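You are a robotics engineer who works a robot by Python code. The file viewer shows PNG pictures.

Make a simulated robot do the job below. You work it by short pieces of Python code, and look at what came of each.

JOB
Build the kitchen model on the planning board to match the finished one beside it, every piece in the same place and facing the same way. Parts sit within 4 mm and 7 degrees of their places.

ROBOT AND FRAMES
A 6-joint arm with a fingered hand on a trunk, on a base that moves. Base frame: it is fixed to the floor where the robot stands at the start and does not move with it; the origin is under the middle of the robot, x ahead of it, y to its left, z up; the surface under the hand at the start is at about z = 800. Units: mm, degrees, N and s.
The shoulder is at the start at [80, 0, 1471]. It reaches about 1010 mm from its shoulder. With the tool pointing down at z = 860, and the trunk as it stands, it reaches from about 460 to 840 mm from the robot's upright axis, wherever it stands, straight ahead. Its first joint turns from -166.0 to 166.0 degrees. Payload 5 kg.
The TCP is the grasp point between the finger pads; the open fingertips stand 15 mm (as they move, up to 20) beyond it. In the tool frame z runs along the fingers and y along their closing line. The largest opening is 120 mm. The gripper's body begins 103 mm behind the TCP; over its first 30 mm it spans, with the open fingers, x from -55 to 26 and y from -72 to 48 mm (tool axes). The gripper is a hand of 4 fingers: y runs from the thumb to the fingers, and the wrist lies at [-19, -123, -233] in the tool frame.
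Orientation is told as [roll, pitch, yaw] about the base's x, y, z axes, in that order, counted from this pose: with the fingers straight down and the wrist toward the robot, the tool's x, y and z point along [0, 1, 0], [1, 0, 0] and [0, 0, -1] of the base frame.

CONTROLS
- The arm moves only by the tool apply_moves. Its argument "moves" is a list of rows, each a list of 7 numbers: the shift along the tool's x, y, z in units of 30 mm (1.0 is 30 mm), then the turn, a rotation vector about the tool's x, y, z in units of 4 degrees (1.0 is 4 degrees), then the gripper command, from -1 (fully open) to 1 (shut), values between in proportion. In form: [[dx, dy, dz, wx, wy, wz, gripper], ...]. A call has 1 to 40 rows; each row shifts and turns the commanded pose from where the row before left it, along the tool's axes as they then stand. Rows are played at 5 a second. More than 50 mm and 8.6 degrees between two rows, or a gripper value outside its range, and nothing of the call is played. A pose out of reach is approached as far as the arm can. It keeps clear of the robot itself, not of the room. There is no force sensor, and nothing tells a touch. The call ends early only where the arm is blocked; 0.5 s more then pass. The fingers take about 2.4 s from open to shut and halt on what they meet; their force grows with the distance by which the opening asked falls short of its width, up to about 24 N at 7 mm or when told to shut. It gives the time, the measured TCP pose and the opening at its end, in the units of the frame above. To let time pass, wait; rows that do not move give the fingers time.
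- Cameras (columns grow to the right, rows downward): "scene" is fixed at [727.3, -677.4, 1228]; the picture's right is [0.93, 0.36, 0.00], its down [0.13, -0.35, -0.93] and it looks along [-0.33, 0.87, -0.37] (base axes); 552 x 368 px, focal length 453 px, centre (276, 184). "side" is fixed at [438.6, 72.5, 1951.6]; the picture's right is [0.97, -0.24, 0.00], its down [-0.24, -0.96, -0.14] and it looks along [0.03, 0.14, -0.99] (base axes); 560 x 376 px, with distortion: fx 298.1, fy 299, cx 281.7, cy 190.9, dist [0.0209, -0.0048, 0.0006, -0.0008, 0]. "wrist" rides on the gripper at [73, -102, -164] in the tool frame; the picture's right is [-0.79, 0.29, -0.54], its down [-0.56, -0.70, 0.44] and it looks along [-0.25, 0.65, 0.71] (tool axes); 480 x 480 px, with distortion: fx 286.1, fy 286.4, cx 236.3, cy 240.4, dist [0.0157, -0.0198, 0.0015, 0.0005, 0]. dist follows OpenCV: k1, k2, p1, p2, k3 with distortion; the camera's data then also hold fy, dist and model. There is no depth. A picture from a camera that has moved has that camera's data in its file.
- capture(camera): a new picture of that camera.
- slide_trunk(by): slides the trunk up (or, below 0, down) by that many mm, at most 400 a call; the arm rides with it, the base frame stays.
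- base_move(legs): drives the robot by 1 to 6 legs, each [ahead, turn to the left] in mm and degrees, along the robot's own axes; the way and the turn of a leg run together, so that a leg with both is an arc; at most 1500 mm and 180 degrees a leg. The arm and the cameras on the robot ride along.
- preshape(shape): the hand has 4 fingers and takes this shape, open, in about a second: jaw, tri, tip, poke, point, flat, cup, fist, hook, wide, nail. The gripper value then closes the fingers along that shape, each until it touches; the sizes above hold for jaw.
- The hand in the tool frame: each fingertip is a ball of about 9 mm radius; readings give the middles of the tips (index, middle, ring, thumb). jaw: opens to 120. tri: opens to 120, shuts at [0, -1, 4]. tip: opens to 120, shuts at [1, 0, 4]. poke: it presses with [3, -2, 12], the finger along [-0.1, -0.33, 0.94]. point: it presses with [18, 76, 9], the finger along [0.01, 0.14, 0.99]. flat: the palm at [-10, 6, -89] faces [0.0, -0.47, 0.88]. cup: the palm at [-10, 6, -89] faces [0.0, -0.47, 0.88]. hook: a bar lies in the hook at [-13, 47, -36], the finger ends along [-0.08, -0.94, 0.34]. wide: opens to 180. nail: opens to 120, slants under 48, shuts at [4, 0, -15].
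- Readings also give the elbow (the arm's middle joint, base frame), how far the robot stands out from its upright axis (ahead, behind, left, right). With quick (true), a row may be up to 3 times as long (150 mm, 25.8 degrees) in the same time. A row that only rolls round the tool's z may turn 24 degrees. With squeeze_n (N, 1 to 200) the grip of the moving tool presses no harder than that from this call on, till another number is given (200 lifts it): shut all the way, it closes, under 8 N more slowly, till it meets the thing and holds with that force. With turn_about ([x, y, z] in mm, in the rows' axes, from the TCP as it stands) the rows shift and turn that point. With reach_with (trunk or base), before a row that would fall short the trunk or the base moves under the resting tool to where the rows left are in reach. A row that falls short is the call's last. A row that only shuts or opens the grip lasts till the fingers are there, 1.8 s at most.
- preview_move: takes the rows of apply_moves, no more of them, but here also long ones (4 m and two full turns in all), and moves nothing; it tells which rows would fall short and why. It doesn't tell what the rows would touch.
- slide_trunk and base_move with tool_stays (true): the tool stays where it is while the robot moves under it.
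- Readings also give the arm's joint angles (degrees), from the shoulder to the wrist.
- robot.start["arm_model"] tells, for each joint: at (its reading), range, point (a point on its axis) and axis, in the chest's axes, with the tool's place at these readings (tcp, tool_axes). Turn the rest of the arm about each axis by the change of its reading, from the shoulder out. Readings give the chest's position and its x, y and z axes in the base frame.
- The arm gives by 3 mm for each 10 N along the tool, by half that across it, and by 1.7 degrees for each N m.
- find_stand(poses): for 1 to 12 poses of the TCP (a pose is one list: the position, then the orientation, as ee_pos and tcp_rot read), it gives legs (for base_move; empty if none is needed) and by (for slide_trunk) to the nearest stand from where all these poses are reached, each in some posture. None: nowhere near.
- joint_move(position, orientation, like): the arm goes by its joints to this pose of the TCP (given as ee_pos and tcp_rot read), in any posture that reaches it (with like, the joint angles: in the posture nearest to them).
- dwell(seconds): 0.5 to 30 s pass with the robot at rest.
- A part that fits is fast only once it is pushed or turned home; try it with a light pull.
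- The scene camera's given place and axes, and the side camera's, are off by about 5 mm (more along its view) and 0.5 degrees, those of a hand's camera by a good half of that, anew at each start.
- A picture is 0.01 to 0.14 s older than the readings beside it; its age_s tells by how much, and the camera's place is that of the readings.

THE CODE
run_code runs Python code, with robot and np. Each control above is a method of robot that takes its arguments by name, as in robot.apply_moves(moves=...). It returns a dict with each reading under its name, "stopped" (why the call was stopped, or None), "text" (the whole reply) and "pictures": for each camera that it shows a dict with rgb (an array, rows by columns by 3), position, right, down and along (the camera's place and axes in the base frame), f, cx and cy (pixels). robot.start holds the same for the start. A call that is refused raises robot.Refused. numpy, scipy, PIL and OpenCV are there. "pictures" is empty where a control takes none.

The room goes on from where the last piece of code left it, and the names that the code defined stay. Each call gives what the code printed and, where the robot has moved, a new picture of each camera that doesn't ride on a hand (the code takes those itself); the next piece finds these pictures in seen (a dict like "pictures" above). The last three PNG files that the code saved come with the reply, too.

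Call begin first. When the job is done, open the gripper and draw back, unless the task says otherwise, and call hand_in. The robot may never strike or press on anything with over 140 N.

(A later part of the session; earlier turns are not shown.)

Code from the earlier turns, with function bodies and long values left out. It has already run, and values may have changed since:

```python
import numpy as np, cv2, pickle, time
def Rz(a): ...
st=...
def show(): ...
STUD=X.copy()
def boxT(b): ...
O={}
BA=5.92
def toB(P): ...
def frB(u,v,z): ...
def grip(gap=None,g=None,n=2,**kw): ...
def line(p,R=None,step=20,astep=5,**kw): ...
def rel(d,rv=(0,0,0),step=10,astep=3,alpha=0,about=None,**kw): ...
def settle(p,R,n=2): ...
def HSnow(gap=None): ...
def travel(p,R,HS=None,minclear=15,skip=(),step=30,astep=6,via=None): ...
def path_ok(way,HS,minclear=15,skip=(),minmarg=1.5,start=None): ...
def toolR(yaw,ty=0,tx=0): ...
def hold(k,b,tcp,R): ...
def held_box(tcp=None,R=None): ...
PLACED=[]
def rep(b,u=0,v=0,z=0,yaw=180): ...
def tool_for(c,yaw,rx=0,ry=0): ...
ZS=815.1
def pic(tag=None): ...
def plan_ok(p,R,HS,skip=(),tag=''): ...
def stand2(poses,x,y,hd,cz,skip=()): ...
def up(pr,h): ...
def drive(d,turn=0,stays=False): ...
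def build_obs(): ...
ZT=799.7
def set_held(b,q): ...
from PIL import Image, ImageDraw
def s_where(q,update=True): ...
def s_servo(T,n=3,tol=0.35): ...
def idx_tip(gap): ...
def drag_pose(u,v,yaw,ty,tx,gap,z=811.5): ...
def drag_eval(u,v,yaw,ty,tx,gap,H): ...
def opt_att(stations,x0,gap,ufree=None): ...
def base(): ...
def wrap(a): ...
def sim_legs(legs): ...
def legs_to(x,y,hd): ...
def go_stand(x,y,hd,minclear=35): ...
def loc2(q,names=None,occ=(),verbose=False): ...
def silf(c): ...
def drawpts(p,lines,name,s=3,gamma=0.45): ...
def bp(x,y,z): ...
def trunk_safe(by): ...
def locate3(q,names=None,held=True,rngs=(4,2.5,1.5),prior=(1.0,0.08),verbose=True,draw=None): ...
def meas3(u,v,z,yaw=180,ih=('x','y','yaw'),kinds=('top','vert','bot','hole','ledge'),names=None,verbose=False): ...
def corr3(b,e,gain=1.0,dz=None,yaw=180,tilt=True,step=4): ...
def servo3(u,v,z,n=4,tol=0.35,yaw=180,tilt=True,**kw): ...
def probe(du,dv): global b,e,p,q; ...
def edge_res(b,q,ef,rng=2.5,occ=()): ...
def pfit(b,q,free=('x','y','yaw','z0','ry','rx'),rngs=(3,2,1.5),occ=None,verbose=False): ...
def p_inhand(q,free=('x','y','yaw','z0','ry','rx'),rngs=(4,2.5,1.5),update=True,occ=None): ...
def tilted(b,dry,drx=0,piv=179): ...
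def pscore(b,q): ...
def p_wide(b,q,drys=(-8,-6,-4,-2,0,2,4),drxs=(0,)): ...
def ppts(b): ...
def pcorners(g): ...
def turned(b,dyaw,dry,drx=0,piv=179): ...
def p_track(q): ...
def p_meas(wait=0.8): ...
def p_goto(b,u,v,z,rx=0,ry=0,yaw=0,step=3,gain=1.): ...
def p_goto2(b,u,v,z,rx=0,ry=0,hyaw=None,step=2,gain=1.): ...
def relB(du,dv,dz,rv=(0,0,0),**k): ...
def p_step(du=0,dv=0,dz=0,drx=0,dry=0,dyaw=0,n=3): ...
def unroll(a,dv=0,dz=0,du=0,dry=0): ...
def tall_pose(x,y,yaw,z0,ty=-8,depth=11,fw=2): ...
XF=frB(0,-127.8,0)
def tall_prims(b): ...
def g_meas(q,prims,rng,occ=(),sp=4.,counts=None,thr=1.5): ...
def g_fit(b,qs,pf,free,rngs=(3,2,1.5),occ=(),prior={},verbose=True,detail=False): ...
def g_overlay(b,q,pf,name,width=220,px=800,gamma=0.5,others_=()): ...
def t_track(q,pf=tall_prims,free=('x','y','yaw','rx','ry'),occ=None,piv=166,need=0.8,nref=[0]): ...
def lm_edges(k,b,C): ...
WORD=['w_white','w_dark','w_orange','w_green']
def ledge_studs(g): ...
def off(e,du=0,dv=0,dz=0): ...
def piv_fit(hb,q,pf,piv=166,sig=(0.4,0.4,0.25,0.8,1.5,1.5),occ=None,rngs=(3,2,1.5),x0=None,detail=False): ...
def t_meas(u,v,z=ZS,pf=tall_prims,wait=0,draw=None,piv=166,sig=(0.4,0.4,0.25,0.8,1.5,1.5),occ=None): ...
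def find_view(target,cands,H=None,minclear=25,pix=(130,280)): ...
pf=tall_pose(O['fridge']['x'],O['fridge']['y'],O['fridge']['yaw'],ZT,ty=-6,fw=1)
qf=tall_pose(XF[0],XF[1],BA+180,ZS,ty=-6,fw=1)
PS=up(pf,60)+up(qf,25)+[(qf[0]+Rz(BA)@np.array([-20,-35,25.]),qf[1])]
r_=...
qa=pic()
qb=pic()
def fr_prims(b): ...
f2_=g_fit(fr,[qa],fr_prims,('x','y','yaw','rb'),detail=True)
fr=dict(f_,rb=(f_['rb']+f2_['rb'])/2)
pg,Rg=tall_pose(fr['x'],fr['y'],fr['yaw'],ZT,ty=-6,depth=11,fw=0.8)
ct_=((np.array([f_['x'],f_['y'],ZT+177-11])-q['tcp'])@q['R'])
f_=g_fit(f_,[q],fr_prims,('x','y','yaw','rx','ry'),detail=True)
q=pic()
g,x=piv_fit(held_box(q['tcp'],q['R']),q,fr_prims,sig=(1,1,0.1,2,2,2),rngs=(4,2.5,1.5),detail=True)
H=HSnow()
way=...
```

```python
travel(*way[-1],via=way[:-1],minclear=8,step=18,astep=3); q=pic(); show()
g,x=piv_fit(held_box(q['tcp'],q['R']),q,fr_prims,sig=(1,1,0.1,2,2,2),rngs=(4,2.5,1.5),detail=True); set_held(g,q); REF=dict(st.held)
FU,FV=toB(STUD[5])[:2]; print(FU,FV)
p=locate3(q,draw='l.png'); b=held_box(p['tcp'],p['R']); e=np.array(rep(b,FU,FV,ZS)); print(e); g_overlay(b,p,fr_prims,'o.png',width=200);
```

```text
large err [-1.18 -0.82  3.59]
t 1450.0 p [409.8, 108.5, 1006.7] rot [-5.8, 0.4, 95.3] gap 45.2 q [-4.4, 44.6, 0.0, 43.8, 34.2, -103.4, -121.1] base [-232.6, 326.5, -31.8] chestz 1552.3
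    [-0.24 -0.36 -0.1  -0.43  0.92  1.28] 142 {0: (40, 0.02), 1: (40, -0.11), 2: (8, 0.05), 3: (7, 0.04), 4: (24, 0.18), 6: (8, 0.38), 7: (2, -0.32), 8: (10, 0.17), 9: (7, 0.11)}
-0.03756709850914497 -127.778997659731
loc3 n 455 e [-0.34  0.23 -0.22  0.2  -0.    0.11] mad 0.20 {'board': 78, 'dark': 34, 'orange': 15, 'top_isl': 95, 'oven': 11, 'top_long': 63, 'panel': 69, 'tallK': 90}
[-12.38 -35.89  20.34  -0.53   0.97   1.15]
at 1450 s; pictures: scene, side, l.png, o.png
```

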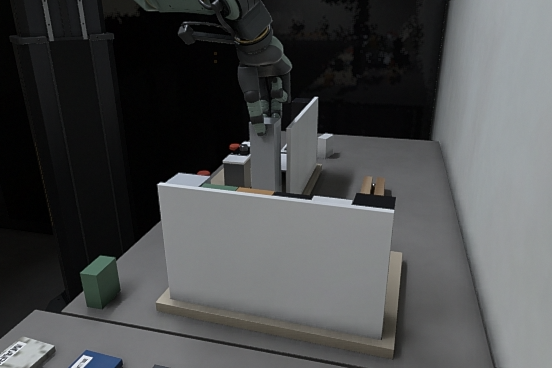

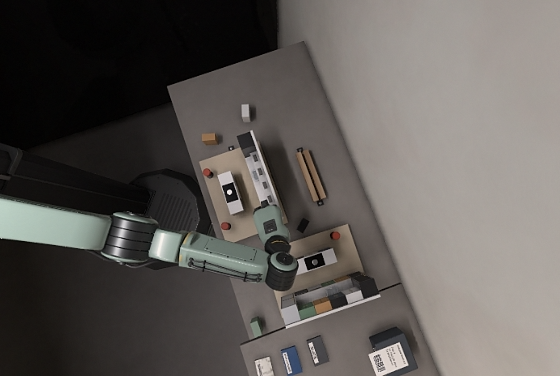

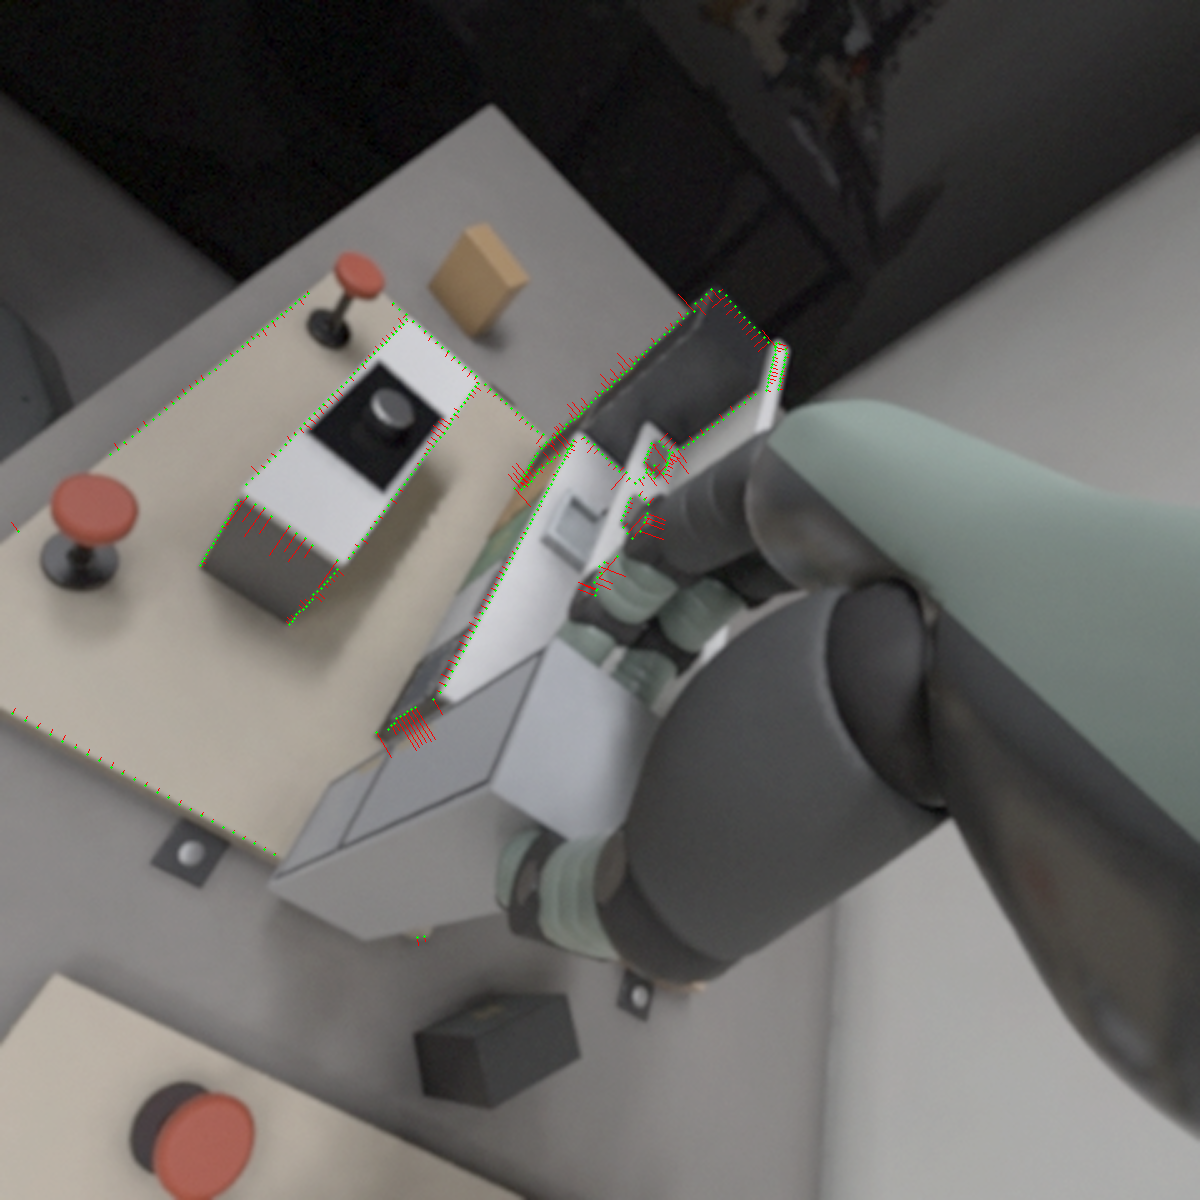

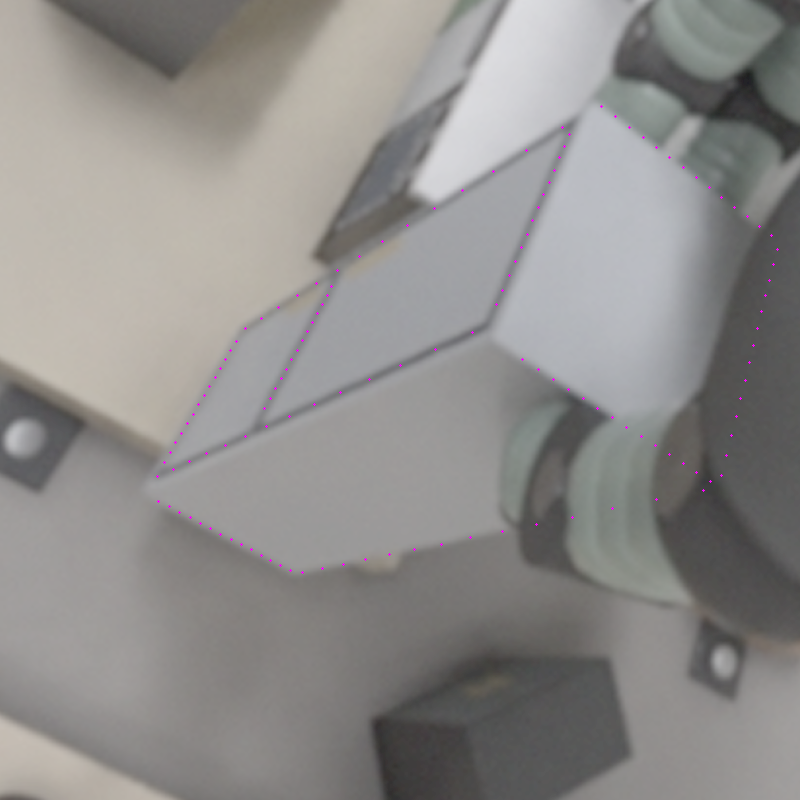

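```python
corr3(b,off(e,-4,-6,10),step=6); q,p,b,e=t_meas(FU,FV,pf=fr_prims)
corr3(b,off(e,-1.2,-1.5,7),step=2); q,p,b,e=t_meas(FU,FV,pf=fr_prims)
for i in range(3):
    corr3(b,off(e,-0.2,-0.2,6),step=1,gain=0.85); q,p,b,e=t_meas(FU,FV,pf=fr_prims)
    if abs(e[0]+0.2)<0.4 and abs(e[1]+0.2)<0.4 and np.abs(e[3:]).max()<0.6: break
g_overlay(b,p,fr_prims,'o.png',width=200);
```

```text
in hand [ 0.2   0.24 -0.53  0.02 -0.08  0.1 ] 130 at [-3.08 -5.26  8.79 -0.05 -0.14  0.39] cmd-read 1.5 45.2
  in hand [-0.49 -1.62  1.45 -0.68 -0.4   0.55] 100 at [-1.51 -1.8   9.39 -0.75 -0.72  0.22] cmd-read 0.8 45.2
  in hand [-1.13 -2.95  2.78 -2.09  0.11  0.22] 108 at [-1.67 -2.64  7.25 -1.73  0.3  -0.06] cmd-read 0.0 45.1
  in hand [-0.02  0.14 -0.84 -1.14  0.03  0.01] 125 at [-0.71  1.67  2.74  0.79  0.54 -0.26] cmd-read 0.9 44.9
  in hand [-0.71 -2.77  2.6  -1.11 -0.24 -0.1 ] 104 at [-0.96 -1.89  8.34  0.57 -0.45 -0.43] cmd-read 0.6 44.9
at 1458 s; pictures: scene, side, o.png
```

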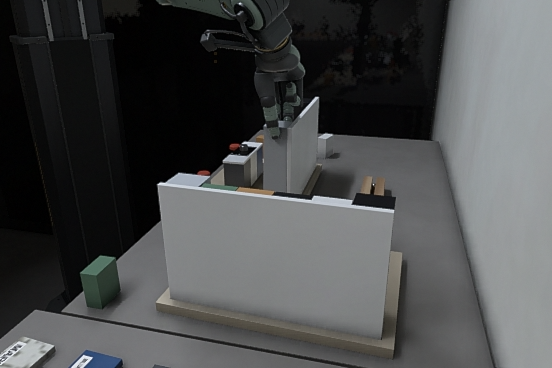

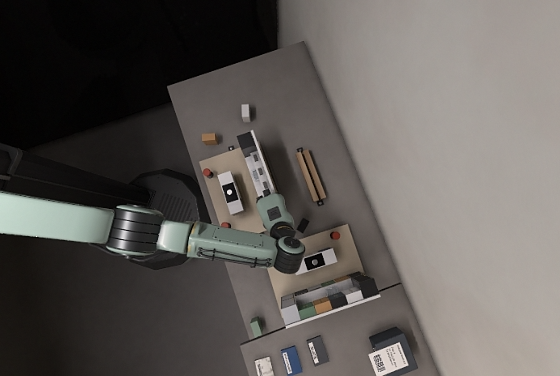

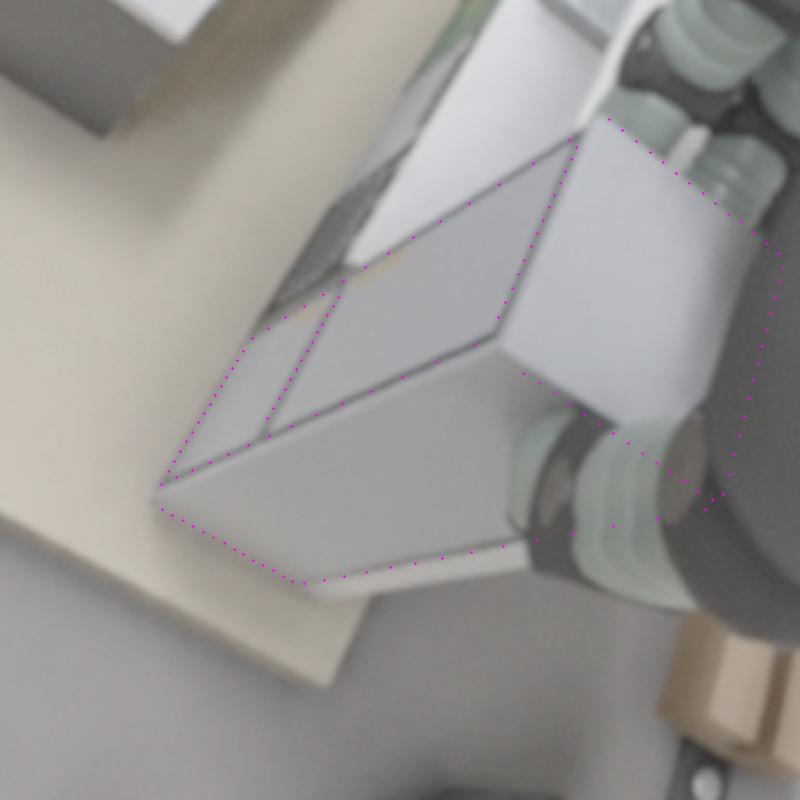

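```python
import inspect, time
def fr2(b):
    P=fr_prims(b); return [p for i,p in enumerate(P) if i not in (4,)]
q=pic(); st.held=dict(REF)
hb=held_box(q['tcp'],q['R'])
print([ (i,p[0],toB(p[1]).round(1),toB(p[2]).round(1)) for i,p in enumerate(fr_prims(hb))])
g,x=piv_fit(hb,q,fr2,166,(0.1,0.1,0.03,0.8,1.5,1.5),rngs=(4,2.5,1.5),detail=True)
g_overlay(g,q,fr2,'a.png',width=240)
g,x=piv_fit(hb,q,fr2,166,(0.02,0.02,0.01,0.8,1.5,1.5),rngs=(4,2.5,1.5),detail=True)
set_held(g,q); p=locate3(q,verbose=True); b=held_box(p['tcp'],p['R']); print(rep(b,FU,FV,ZS))
Image.fromarray(q['rgb']).resize((960,960),Image.BICUBIC).save('b.png')
```

```text
[(0, 'ridge', array([ -23.2, -151.1,  830.1]), array([ -22.1, -151.2,  991.1])), (1, 'ridge', array([ -24.3, -107.6,  830.1]), array([ -23.3, -107.7,  991.1])), (2, 'ridge', array([ -23.1, -111.5,  995.8]), array([ -22.1, -147.3,  995.8])), (3, 'ridge', array([ -23.7, -113.5,  895.4]), array([ -22.9, -145.3,  895.4])), (4, 'edge', array([  24.9, -153. ,  825.8]), array([  26. , -153. ,  994.7])), (5, 'edge', array([  24.8, -105.2,  998.8]), array([  26. , -151. ,  998.7])), (6, 'edge', array([  22.7, -103.3,  998.8]), array([ -21.1, -104.5,  999.1])), (7, 'edge', array([  24. , -153.1,  998.8]), array([ -15.7, -154.1,  999. ])), (8, 'edge', array([  22.8, -153. ,  821.8]), array([ -17.9, -154.1,  822. ])), (9, 'ridge', array([ -24.3, -111.5,  828.4]), array([ -23.3, -147.3,  828.4]))]
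    [ 0.21 -0.11 -0.01 -0.09  0.11 -0.44] 103 {0: (40, -0.02), 1: (32, -0.14), 2: (8, 0.03), 3: (7, 0.0), 5: (9, 0.36), 6: (2, -0.59), 7: (9, -0.07), 8: (8, -0.03)}
    [ 0.03 -0.01 -0.    0.11  0.15 -0.38] 103 {0: (40, -0.06), 1: (34, -0.37), 2: (8, 0.27), 3: (7, 0.07), 5: (9, 0.46), 6: (2, -0.47), 7: (9, -0.07), 8: (8, -0.02)}
loc3 n 402 e [-0.28  0.55 -0.95  0.12 -0.06  0.13] mad 0.24 {'board': 88, 'dark': 30, 'orange': 12, 'top_isl': 61, 'top_long': 61, 'panel': 64, 'tallK': 86}
[-0.74 -0.5   5.88  1.79  0.01 -0.69]
at 1459 s; pictures: scene, side, a.png, b.png
```

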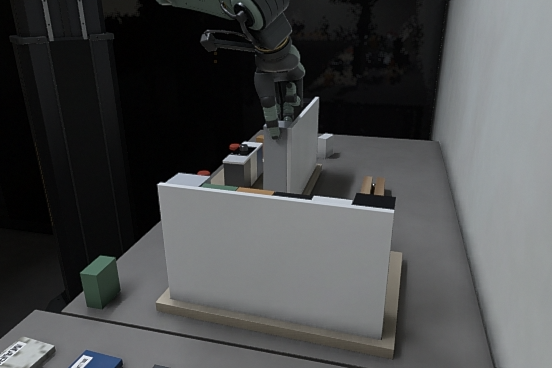

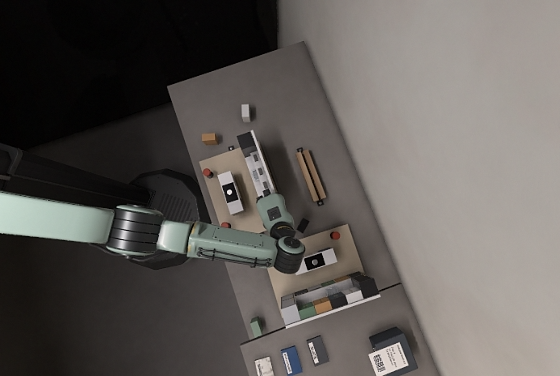

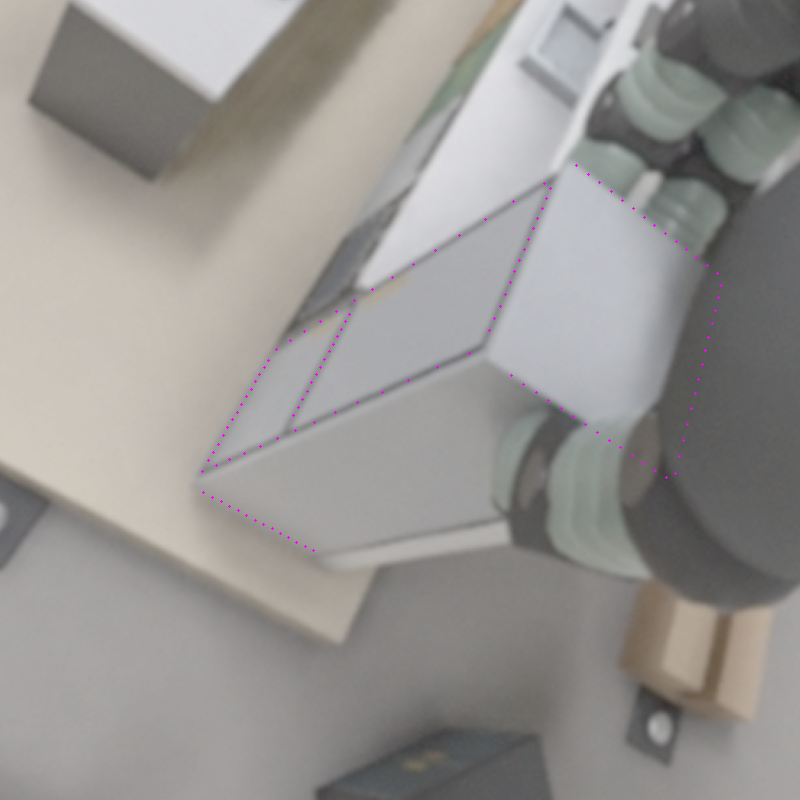

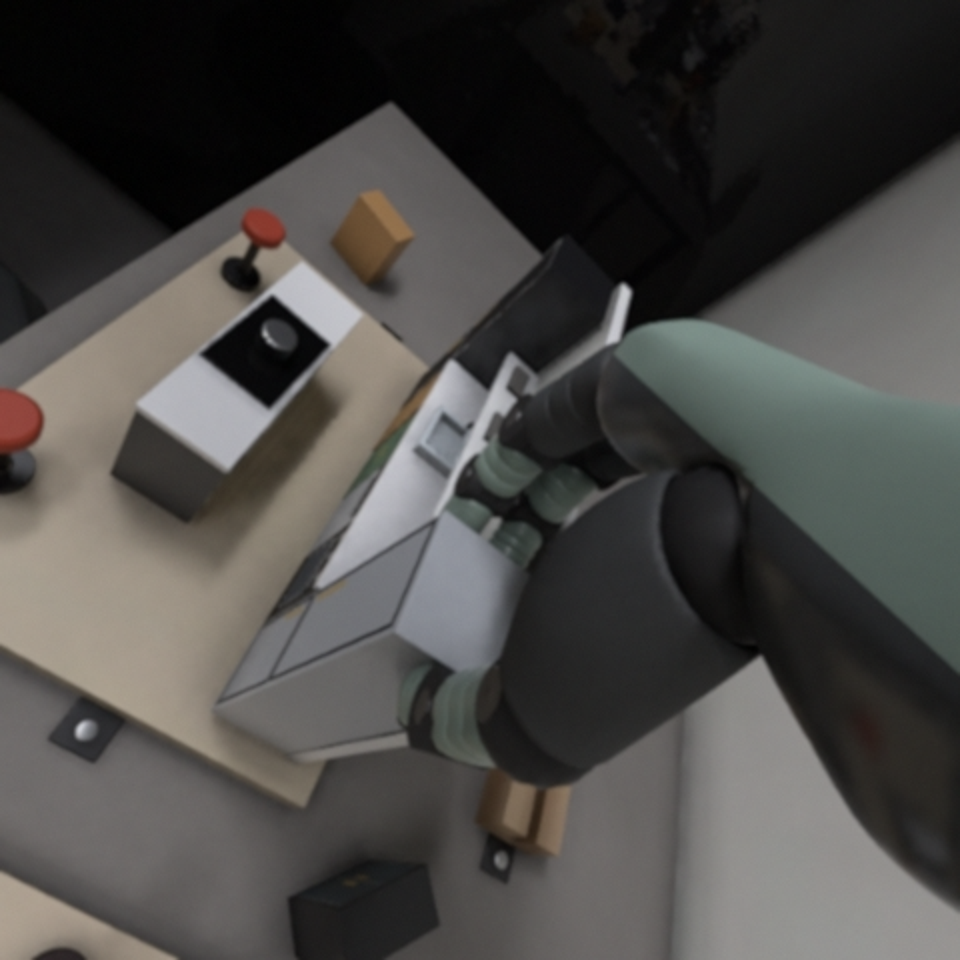

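```python
SG=(0.05,0.05,0.02,0.8,1.5,1.5)
e=np.array(rep(b,FU,FV,ZS))
corr3(b,off(e,-0.2,0,5.5),gain=0.9)
q,p,b,e=t_meas(FU,FV,pf=fr2,sig=SG)
```

```text
in hand [ 0.2  -0.03 -0.    0.06  0.12 -0.57] 100 at [ 0.25 -0.62  5.28 -0.07  0.14 -0.1 ] cmd-read 2.2 44.9
at 1460 s; pictures: scene, side
```

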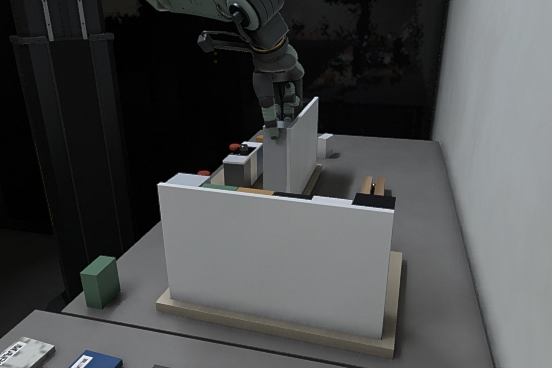

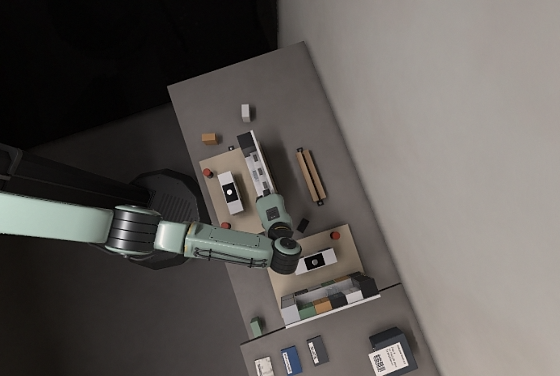

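```python
relB(-0.3,0.5,-2,step=2)
q,p,b,e=t_meas(FU,FV,pf=fr2,sig=SG)
relB(0,0,-2,step=2)
q,p,b,e=t_meas(FU,FV,pf=fr2,sig=SG)
```

```text
in hand [ 0.1  -0.03 -0.   -0.01 -0.05 -0.25] 96 at [ 0.32  0.28  4.37 -0.15 -0.11  0.22] cmd-read 1.3 45.3
  in hand [ 0.09 -0.02 -0.    0.2  -0.35 -0.22] 97 at [ 0.56  1.07  2.97  0.06 -0.25  0.24] cmd-read 0.5 45.3
at 1462 s; pictures: scene, side
```

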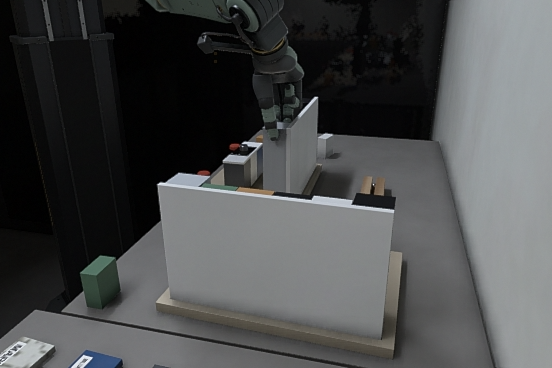

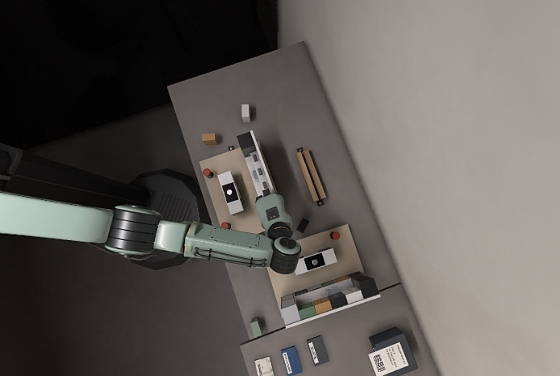

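```python
relB(-0.6,-1.0,0,step=2)
q,p,b,e=t_meas(FU,FV,pf=fr2,sig=SG)
relB(0,0,-1.5,step=2)
q,p,b,e=t_meas(FU,FV,pf=fr2,sig=SG)
```

```text
in hand [-0.2  -0.01 -0.01 -0.71 -0.7  -0.1 ] 88 at [ 0.15  0.82  1.96 -0.86 -0.66  0.38] cmd-read 1.2 45.3
  in hand [ 0.01 -0.02 -0.   -0.52 -0.81 -0.19] 95 at [ 0.29  1.03  1.69 -0.69 -0.78  0.32] cmd-read -0.0 44.2
at 1464 s; pictures: scene, side
```

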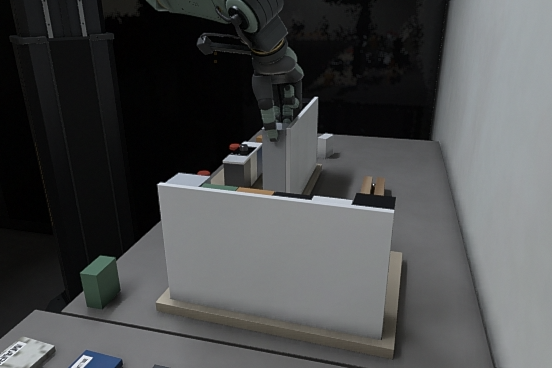

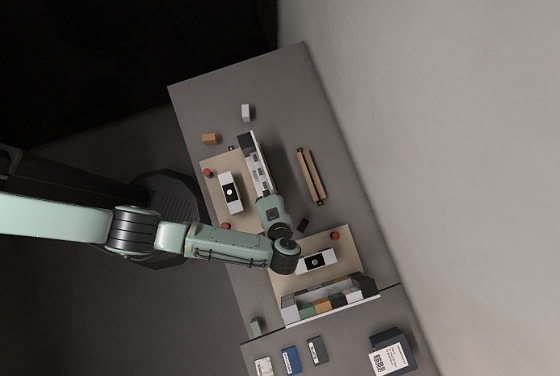

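```python
relB(0,0,2.5,step=2)
q,p,b,e=t_meas(FU,FV,pf=fr2,sig=SG)
```

```text
in hand [ 0.   -0.02 -0.    0.53 -0.54 -0.16] 97 at [ 0.29  0.22  2.42  0.36 -0.48  0.31] cmd-read 1.8 44.9
at 1465 s; pictures: scene, side
```

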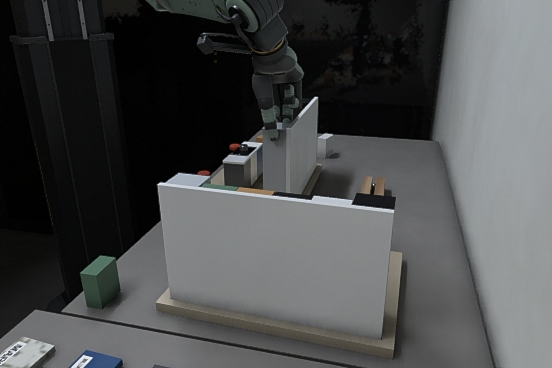

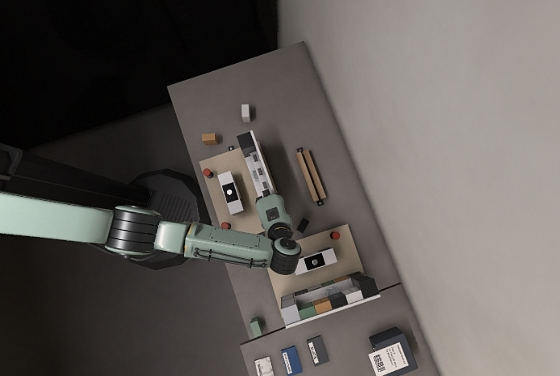

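```python
relB(-0.4,-0.6,0,step=2)
q,p,b,e=t_meas(FU,FV,pf=fr2,sig=SG)
relB(0,0,-2,step=2)
q,p,b,e=t_meas(FU,FV,pf=fr2,sig=SG)
relB(0,0,-1.5,step=2)
q,p,b,e=t_meas(FU,FV,pf=fr2,sig=SG)
```

```text
in hand [ 0.1  -0.03 -0.   -0.31 -0.68 -0.26] 96 at [-0.64  0.41  2.72 -0.51 -0.53  0.22] cmd-read 1.4 45.0
  in hand [-0.01  0.01 -0.   -0.3  -0.47 -0.18] 96 at [-0.49  0.7   1.23 -0.47 -0.45  0.3 ] cmd-read 0.4 45.5
  in hand [ 0.15  0.01  0.   -0.01 -0.49 -0.2 ] 102 at [-0.31  0.77  0.94 -0.19 -0.52  0.32] cmd-read -0.8 45.9
at 1469 s; pictures: scene, side
```

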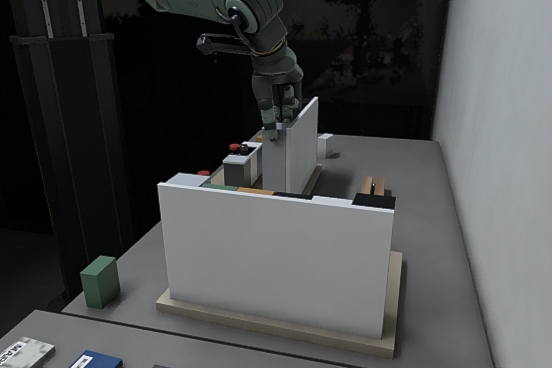

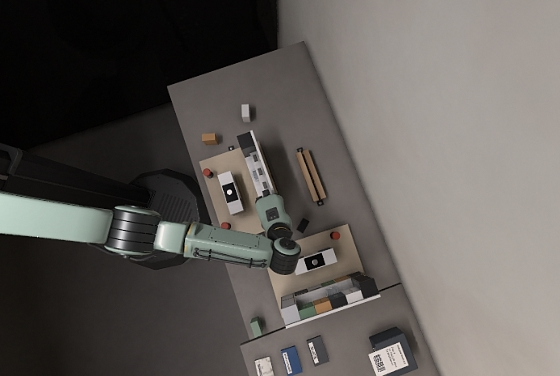

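```python
relB(0,0,2.2,step=2)
q,p,b,e=t_meas(FU,FV,pf=fr2,sig=SG)
relB(0,-2.5,0,step=2)
q,p,b,e=t_meas(FU,FV,pf=fr2,sig=SG)
print(toB(p['tcp']))
g_overlay(b,p,fr2,'a.png',width=200)
```

```text
in hand [-0.   -0.02 -0.    0.23 -0.69 -0.17] 96 at [-0.32  0.12  1.23  0.04 -0.71  0.28] cmd-read 1.1 45.1
  in hand [-0.09 -0.03 -0.01 -0.26 -0.74 -0.41] 87 at [-0.48 -0.89  2.18 -0.47 -0.69  0.04] cmd-read 0.1 44.2
[  -0.42 -129.08  988.19]
at 1471 s; pictures: scene, side, a.png
```

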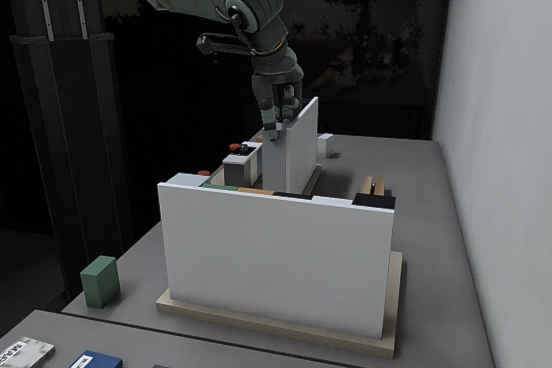

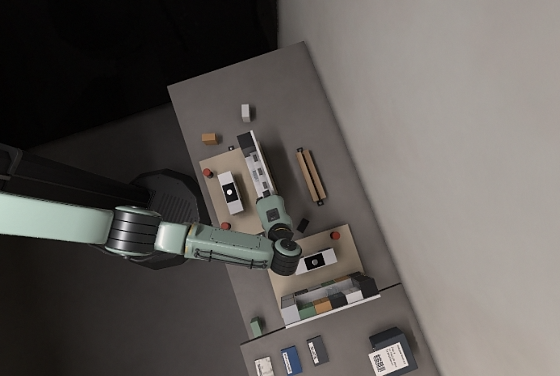

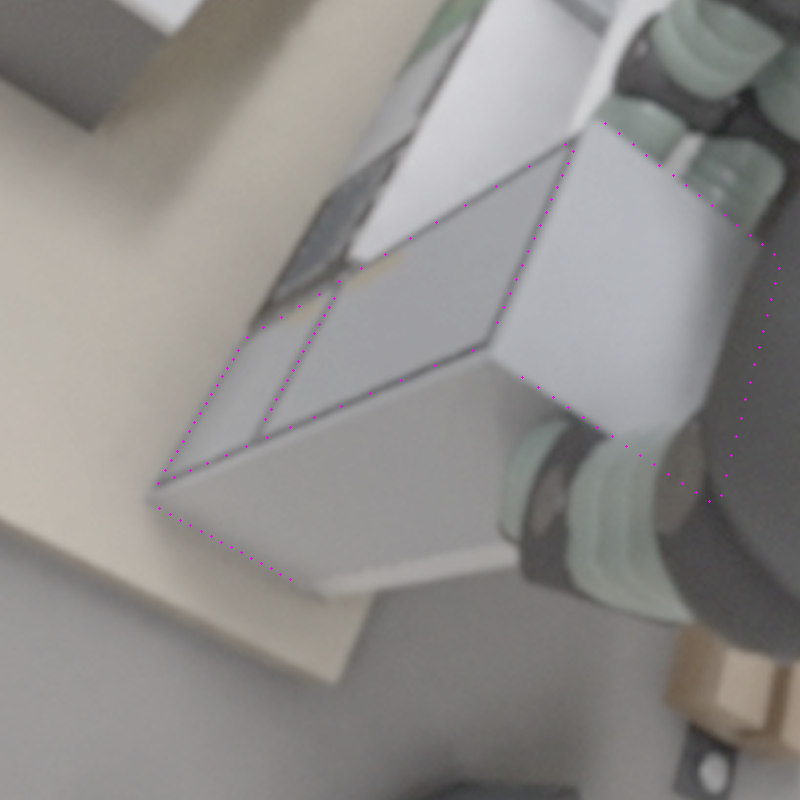

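```python
relB(0,-2.5,0,step=2)
q,p,b,e=t_meas(FU,FV,pf=fr2,sig=SG)
print(toB(p['tcp']),toB(q['tcp']),toB(st.cp))
g_overlay(b,p,fr2,'a.png',width=200)
```

```text
in hand [-0.22 -0.03 -0.01 -0.55 -1.59 -0.37] 87 at [-0.18 -1.5   2.98 -0.71 -1.65  0.09] cmd-read -1.2 44.9
[  -0.21 -132.48  988.94] [   0.88 -133.11  990.05] [  -0.17 -132.4   988.89]
at 1472 s; pictures: scene, side, a.png
```

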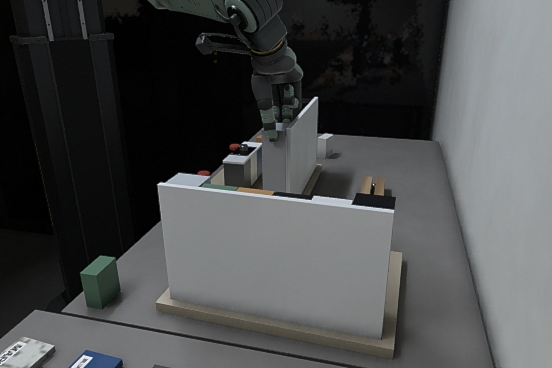

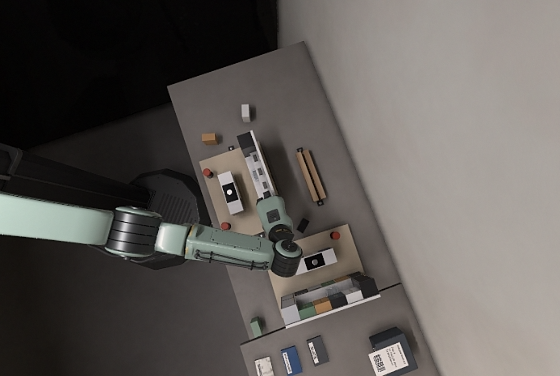

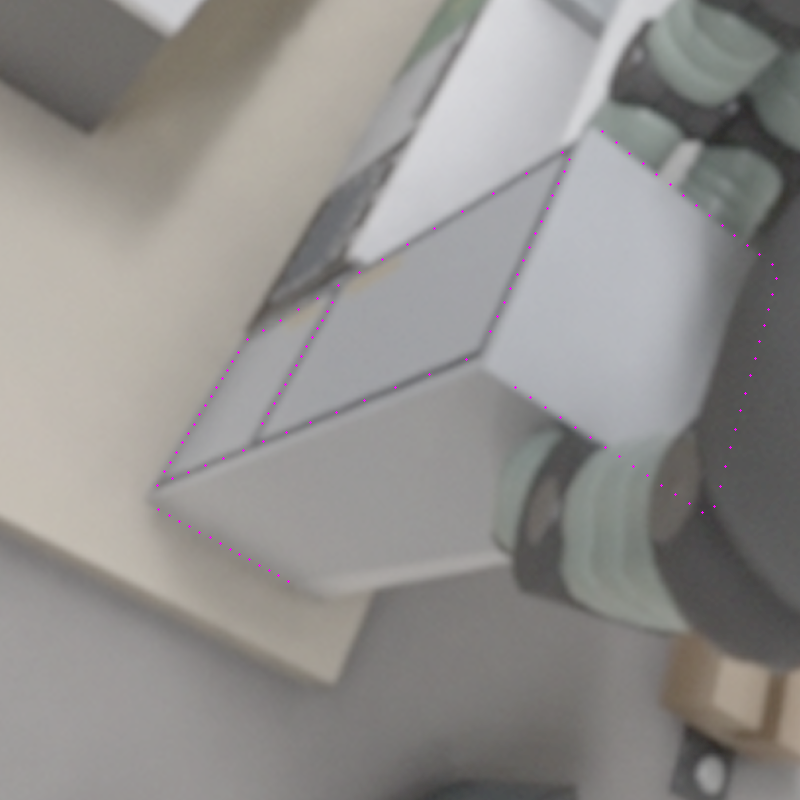

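```python
relB(0,5.2,0,step=2)
q,p,b,e=t_meas(FU,FV,pf=fr2,sig=SG)
relB(0,0,-2.5,step=2)
q,p,b,e=t_meas(FU,FV,pf=fr2,sig=SG)
print(toB(p['tcp']),toB(q['tcp']),toB(st.cp))
```

```text
in hand [-0.03 -0.03 -0.01 -0.18 -0.85 -0.73] 91 at [-0.87  0.31  3.2  -0.33 -0.76 -0.23] cmd-read -0.7 44.9
  in hand [-0.02  0.   -0.   -0.19 -0.8  -0.37] 95 at [-0.49  0.65  1.65 -0.34 -0.7   0.15] cmd-read -1.0 45.1
[  -0.84 -127.57  987.65] [  -0.33 -127.58  987.34] [  -0.17 -127.2   986.39]
at 1475 s; pictures: scene, side
```

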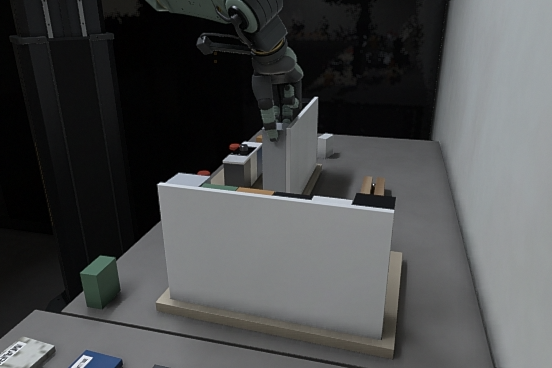

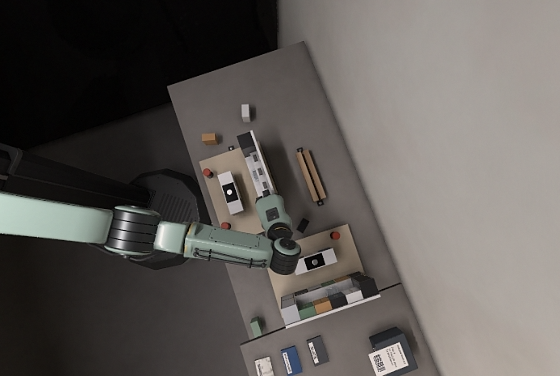

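```python
relB(0,0.3,0.8,step=2)
grip(47); grip(50)
q=pic(); p=locate3(q,verbose=True); print(q['gap'])
b0=dict(b); 
b1=g_fit(b0,[p],fr2,('x','y','yaw','z0','rx','ry'),occ=list(O.values()),detail=True); print(rep(b1,FU,FV,ZS))
b0.update(z0=ZS,rx=0,ry=0); b2=g_fit(b0,[p],fr2,('x','y','yaw'),occ=list(O.values()),detail=True); print(rep(b2,FU,FV,ZS))
g_overlay(b2,p,fr2,'a.png',width=200)
```

```text
loc3 n 432 e [-0.45 -0.55 -0.75  0.18  0.02  0.01] mad 0.23 {'board': 88, 'dark': 34, 'orange': 13, 'top_isl': 60, 'top_long': 61, 'panel': 88, 'tallK': 88}
49.6
{'x': 420.92, 'y': 144.18, 'yaw': 186.2, 'z0': 813.82, 'rx': -0.51, 'ry': 0.03} n [112] good 103 mad 0.18
    {0: (40, -0.09), 1: (29, -0.12), 2: (8, -0.07), 3: (7, -0.34), 5: (9, -0.19), 6: (3, 0.04), 7: (8, -0.76), 8: (8, -0.24)}
[ 0.14  2.21 -1.28  0.28 -0.51  0.03]
{'x': 420.47, 'y': 141.75, 'yaw': 185.55} n [107] good 100 mad 0.09
    {0: (40, 0.02), 1: (32, -0.02), 2: (8, 0.01), 3: (7, 0.04), 5: (9, 0.04), 6: (3, 0.22), 7: (1, -0.89), 8: (7, 0.12)}
[-0.56 -0.16  0.   -0.37  0.    0.  ]
at 1478 s; pictures: scene, side, a.png
```

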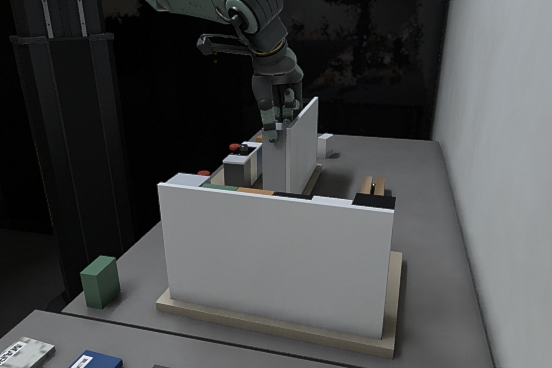

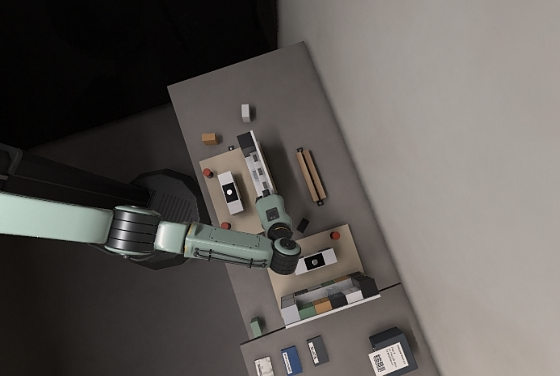

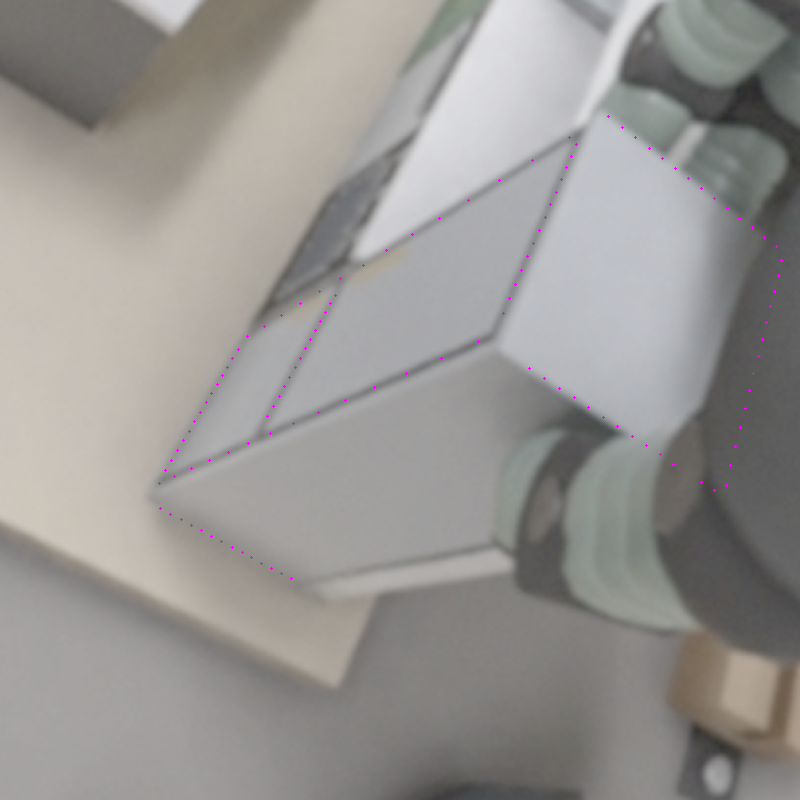

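```python
grip(56); grip(62)
st.held=None
O['fridge']=dict(b2); PLACED.append('fridge'); build_obs()
relB(-1,0,25,step=5); relB(-5,0,35,step=12)
q=pic(); p=locate3(q,verbose=True)
b3=g_fit(O['fridge'],[p],fr_prims,('x','y','yaw'),occ=[o for k,o in O.items() if k!='fridge'],detail=True); print(rep(b3,FU,FV,ZS))
g_overlay(b3,p,fr_prims,'a.png',width=240)
print(list(O.keys()))
for k in WORD: print(k,{a:round(float(c),1) for a,c in O[k].items() if isinstance(c,(int,float,np.floating))})
```

```text
loc3 n 672 e [-1.02 -0.57  1.05  0.14  0.    0.1 ] mad 0.27 {'board': 106, 'dark': 34, 'orange': 12, 'top_isl': 98, 'top_long': 66, 'panel': 151, 'tallK': 93, 'fridge': 112}
{'x': 420.92, 'y': 141.95, 'yaw': 185.91} n [119] good 112 mad 0.11
    {0: (40, 0.02), 1: (29, -0.1), 2: (8, -0.2), 3: (7, -0.03), 4: (5, 0.55), 5: (4, 0.02), 6: (10, -0.03), 7: (4, 0.41), 8: (4, -0.71), 9: (8, 0.26)}
[-0.09 -0.01  0.   -0.01  0.    0.  ]
['w_orange', 'w_green', 'refback', 'blue', 'white', 'dark', 'orange', 'green', 'dish', 'top_isl', 'hob', 'oven', 'w_dark', 'stoolB', 'stoolA', 'w_white', 'top_long', 'sink', 'panel', 'tallK', 'fridge']
w_white {'x': 415.4, 'y': 558.6, 'yaw': 168.9, 'd': 27.0, 'w': 49.8, 'h': 59.0, 'z0': 799.7, 'rx': 0.0, 'ry': 0.0}
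w_dark {'x': 520.5, 'y': 79.7, 'yaw': 135.0, 'd': 27.0, 'w': 49.8, 'h': 59.0, 'z0': 799.7, 'rx': 0.0, 'ry': 0.0}
w_orange {'x': 255.0, 'y': 488.7, 'yaw': 80.1, 'd': 27.0, 'w': 49.8, 'h': 59.0, 'z0': 799.7}
w_green {'x': 273.4, 'y': -224.0, 'yaw': 186.9, 'd': 27.0, 'w': 49.8, 'h': 59.0, 'z0': 799.7}
at 1482 s; pictures: scene, side, a.png
```

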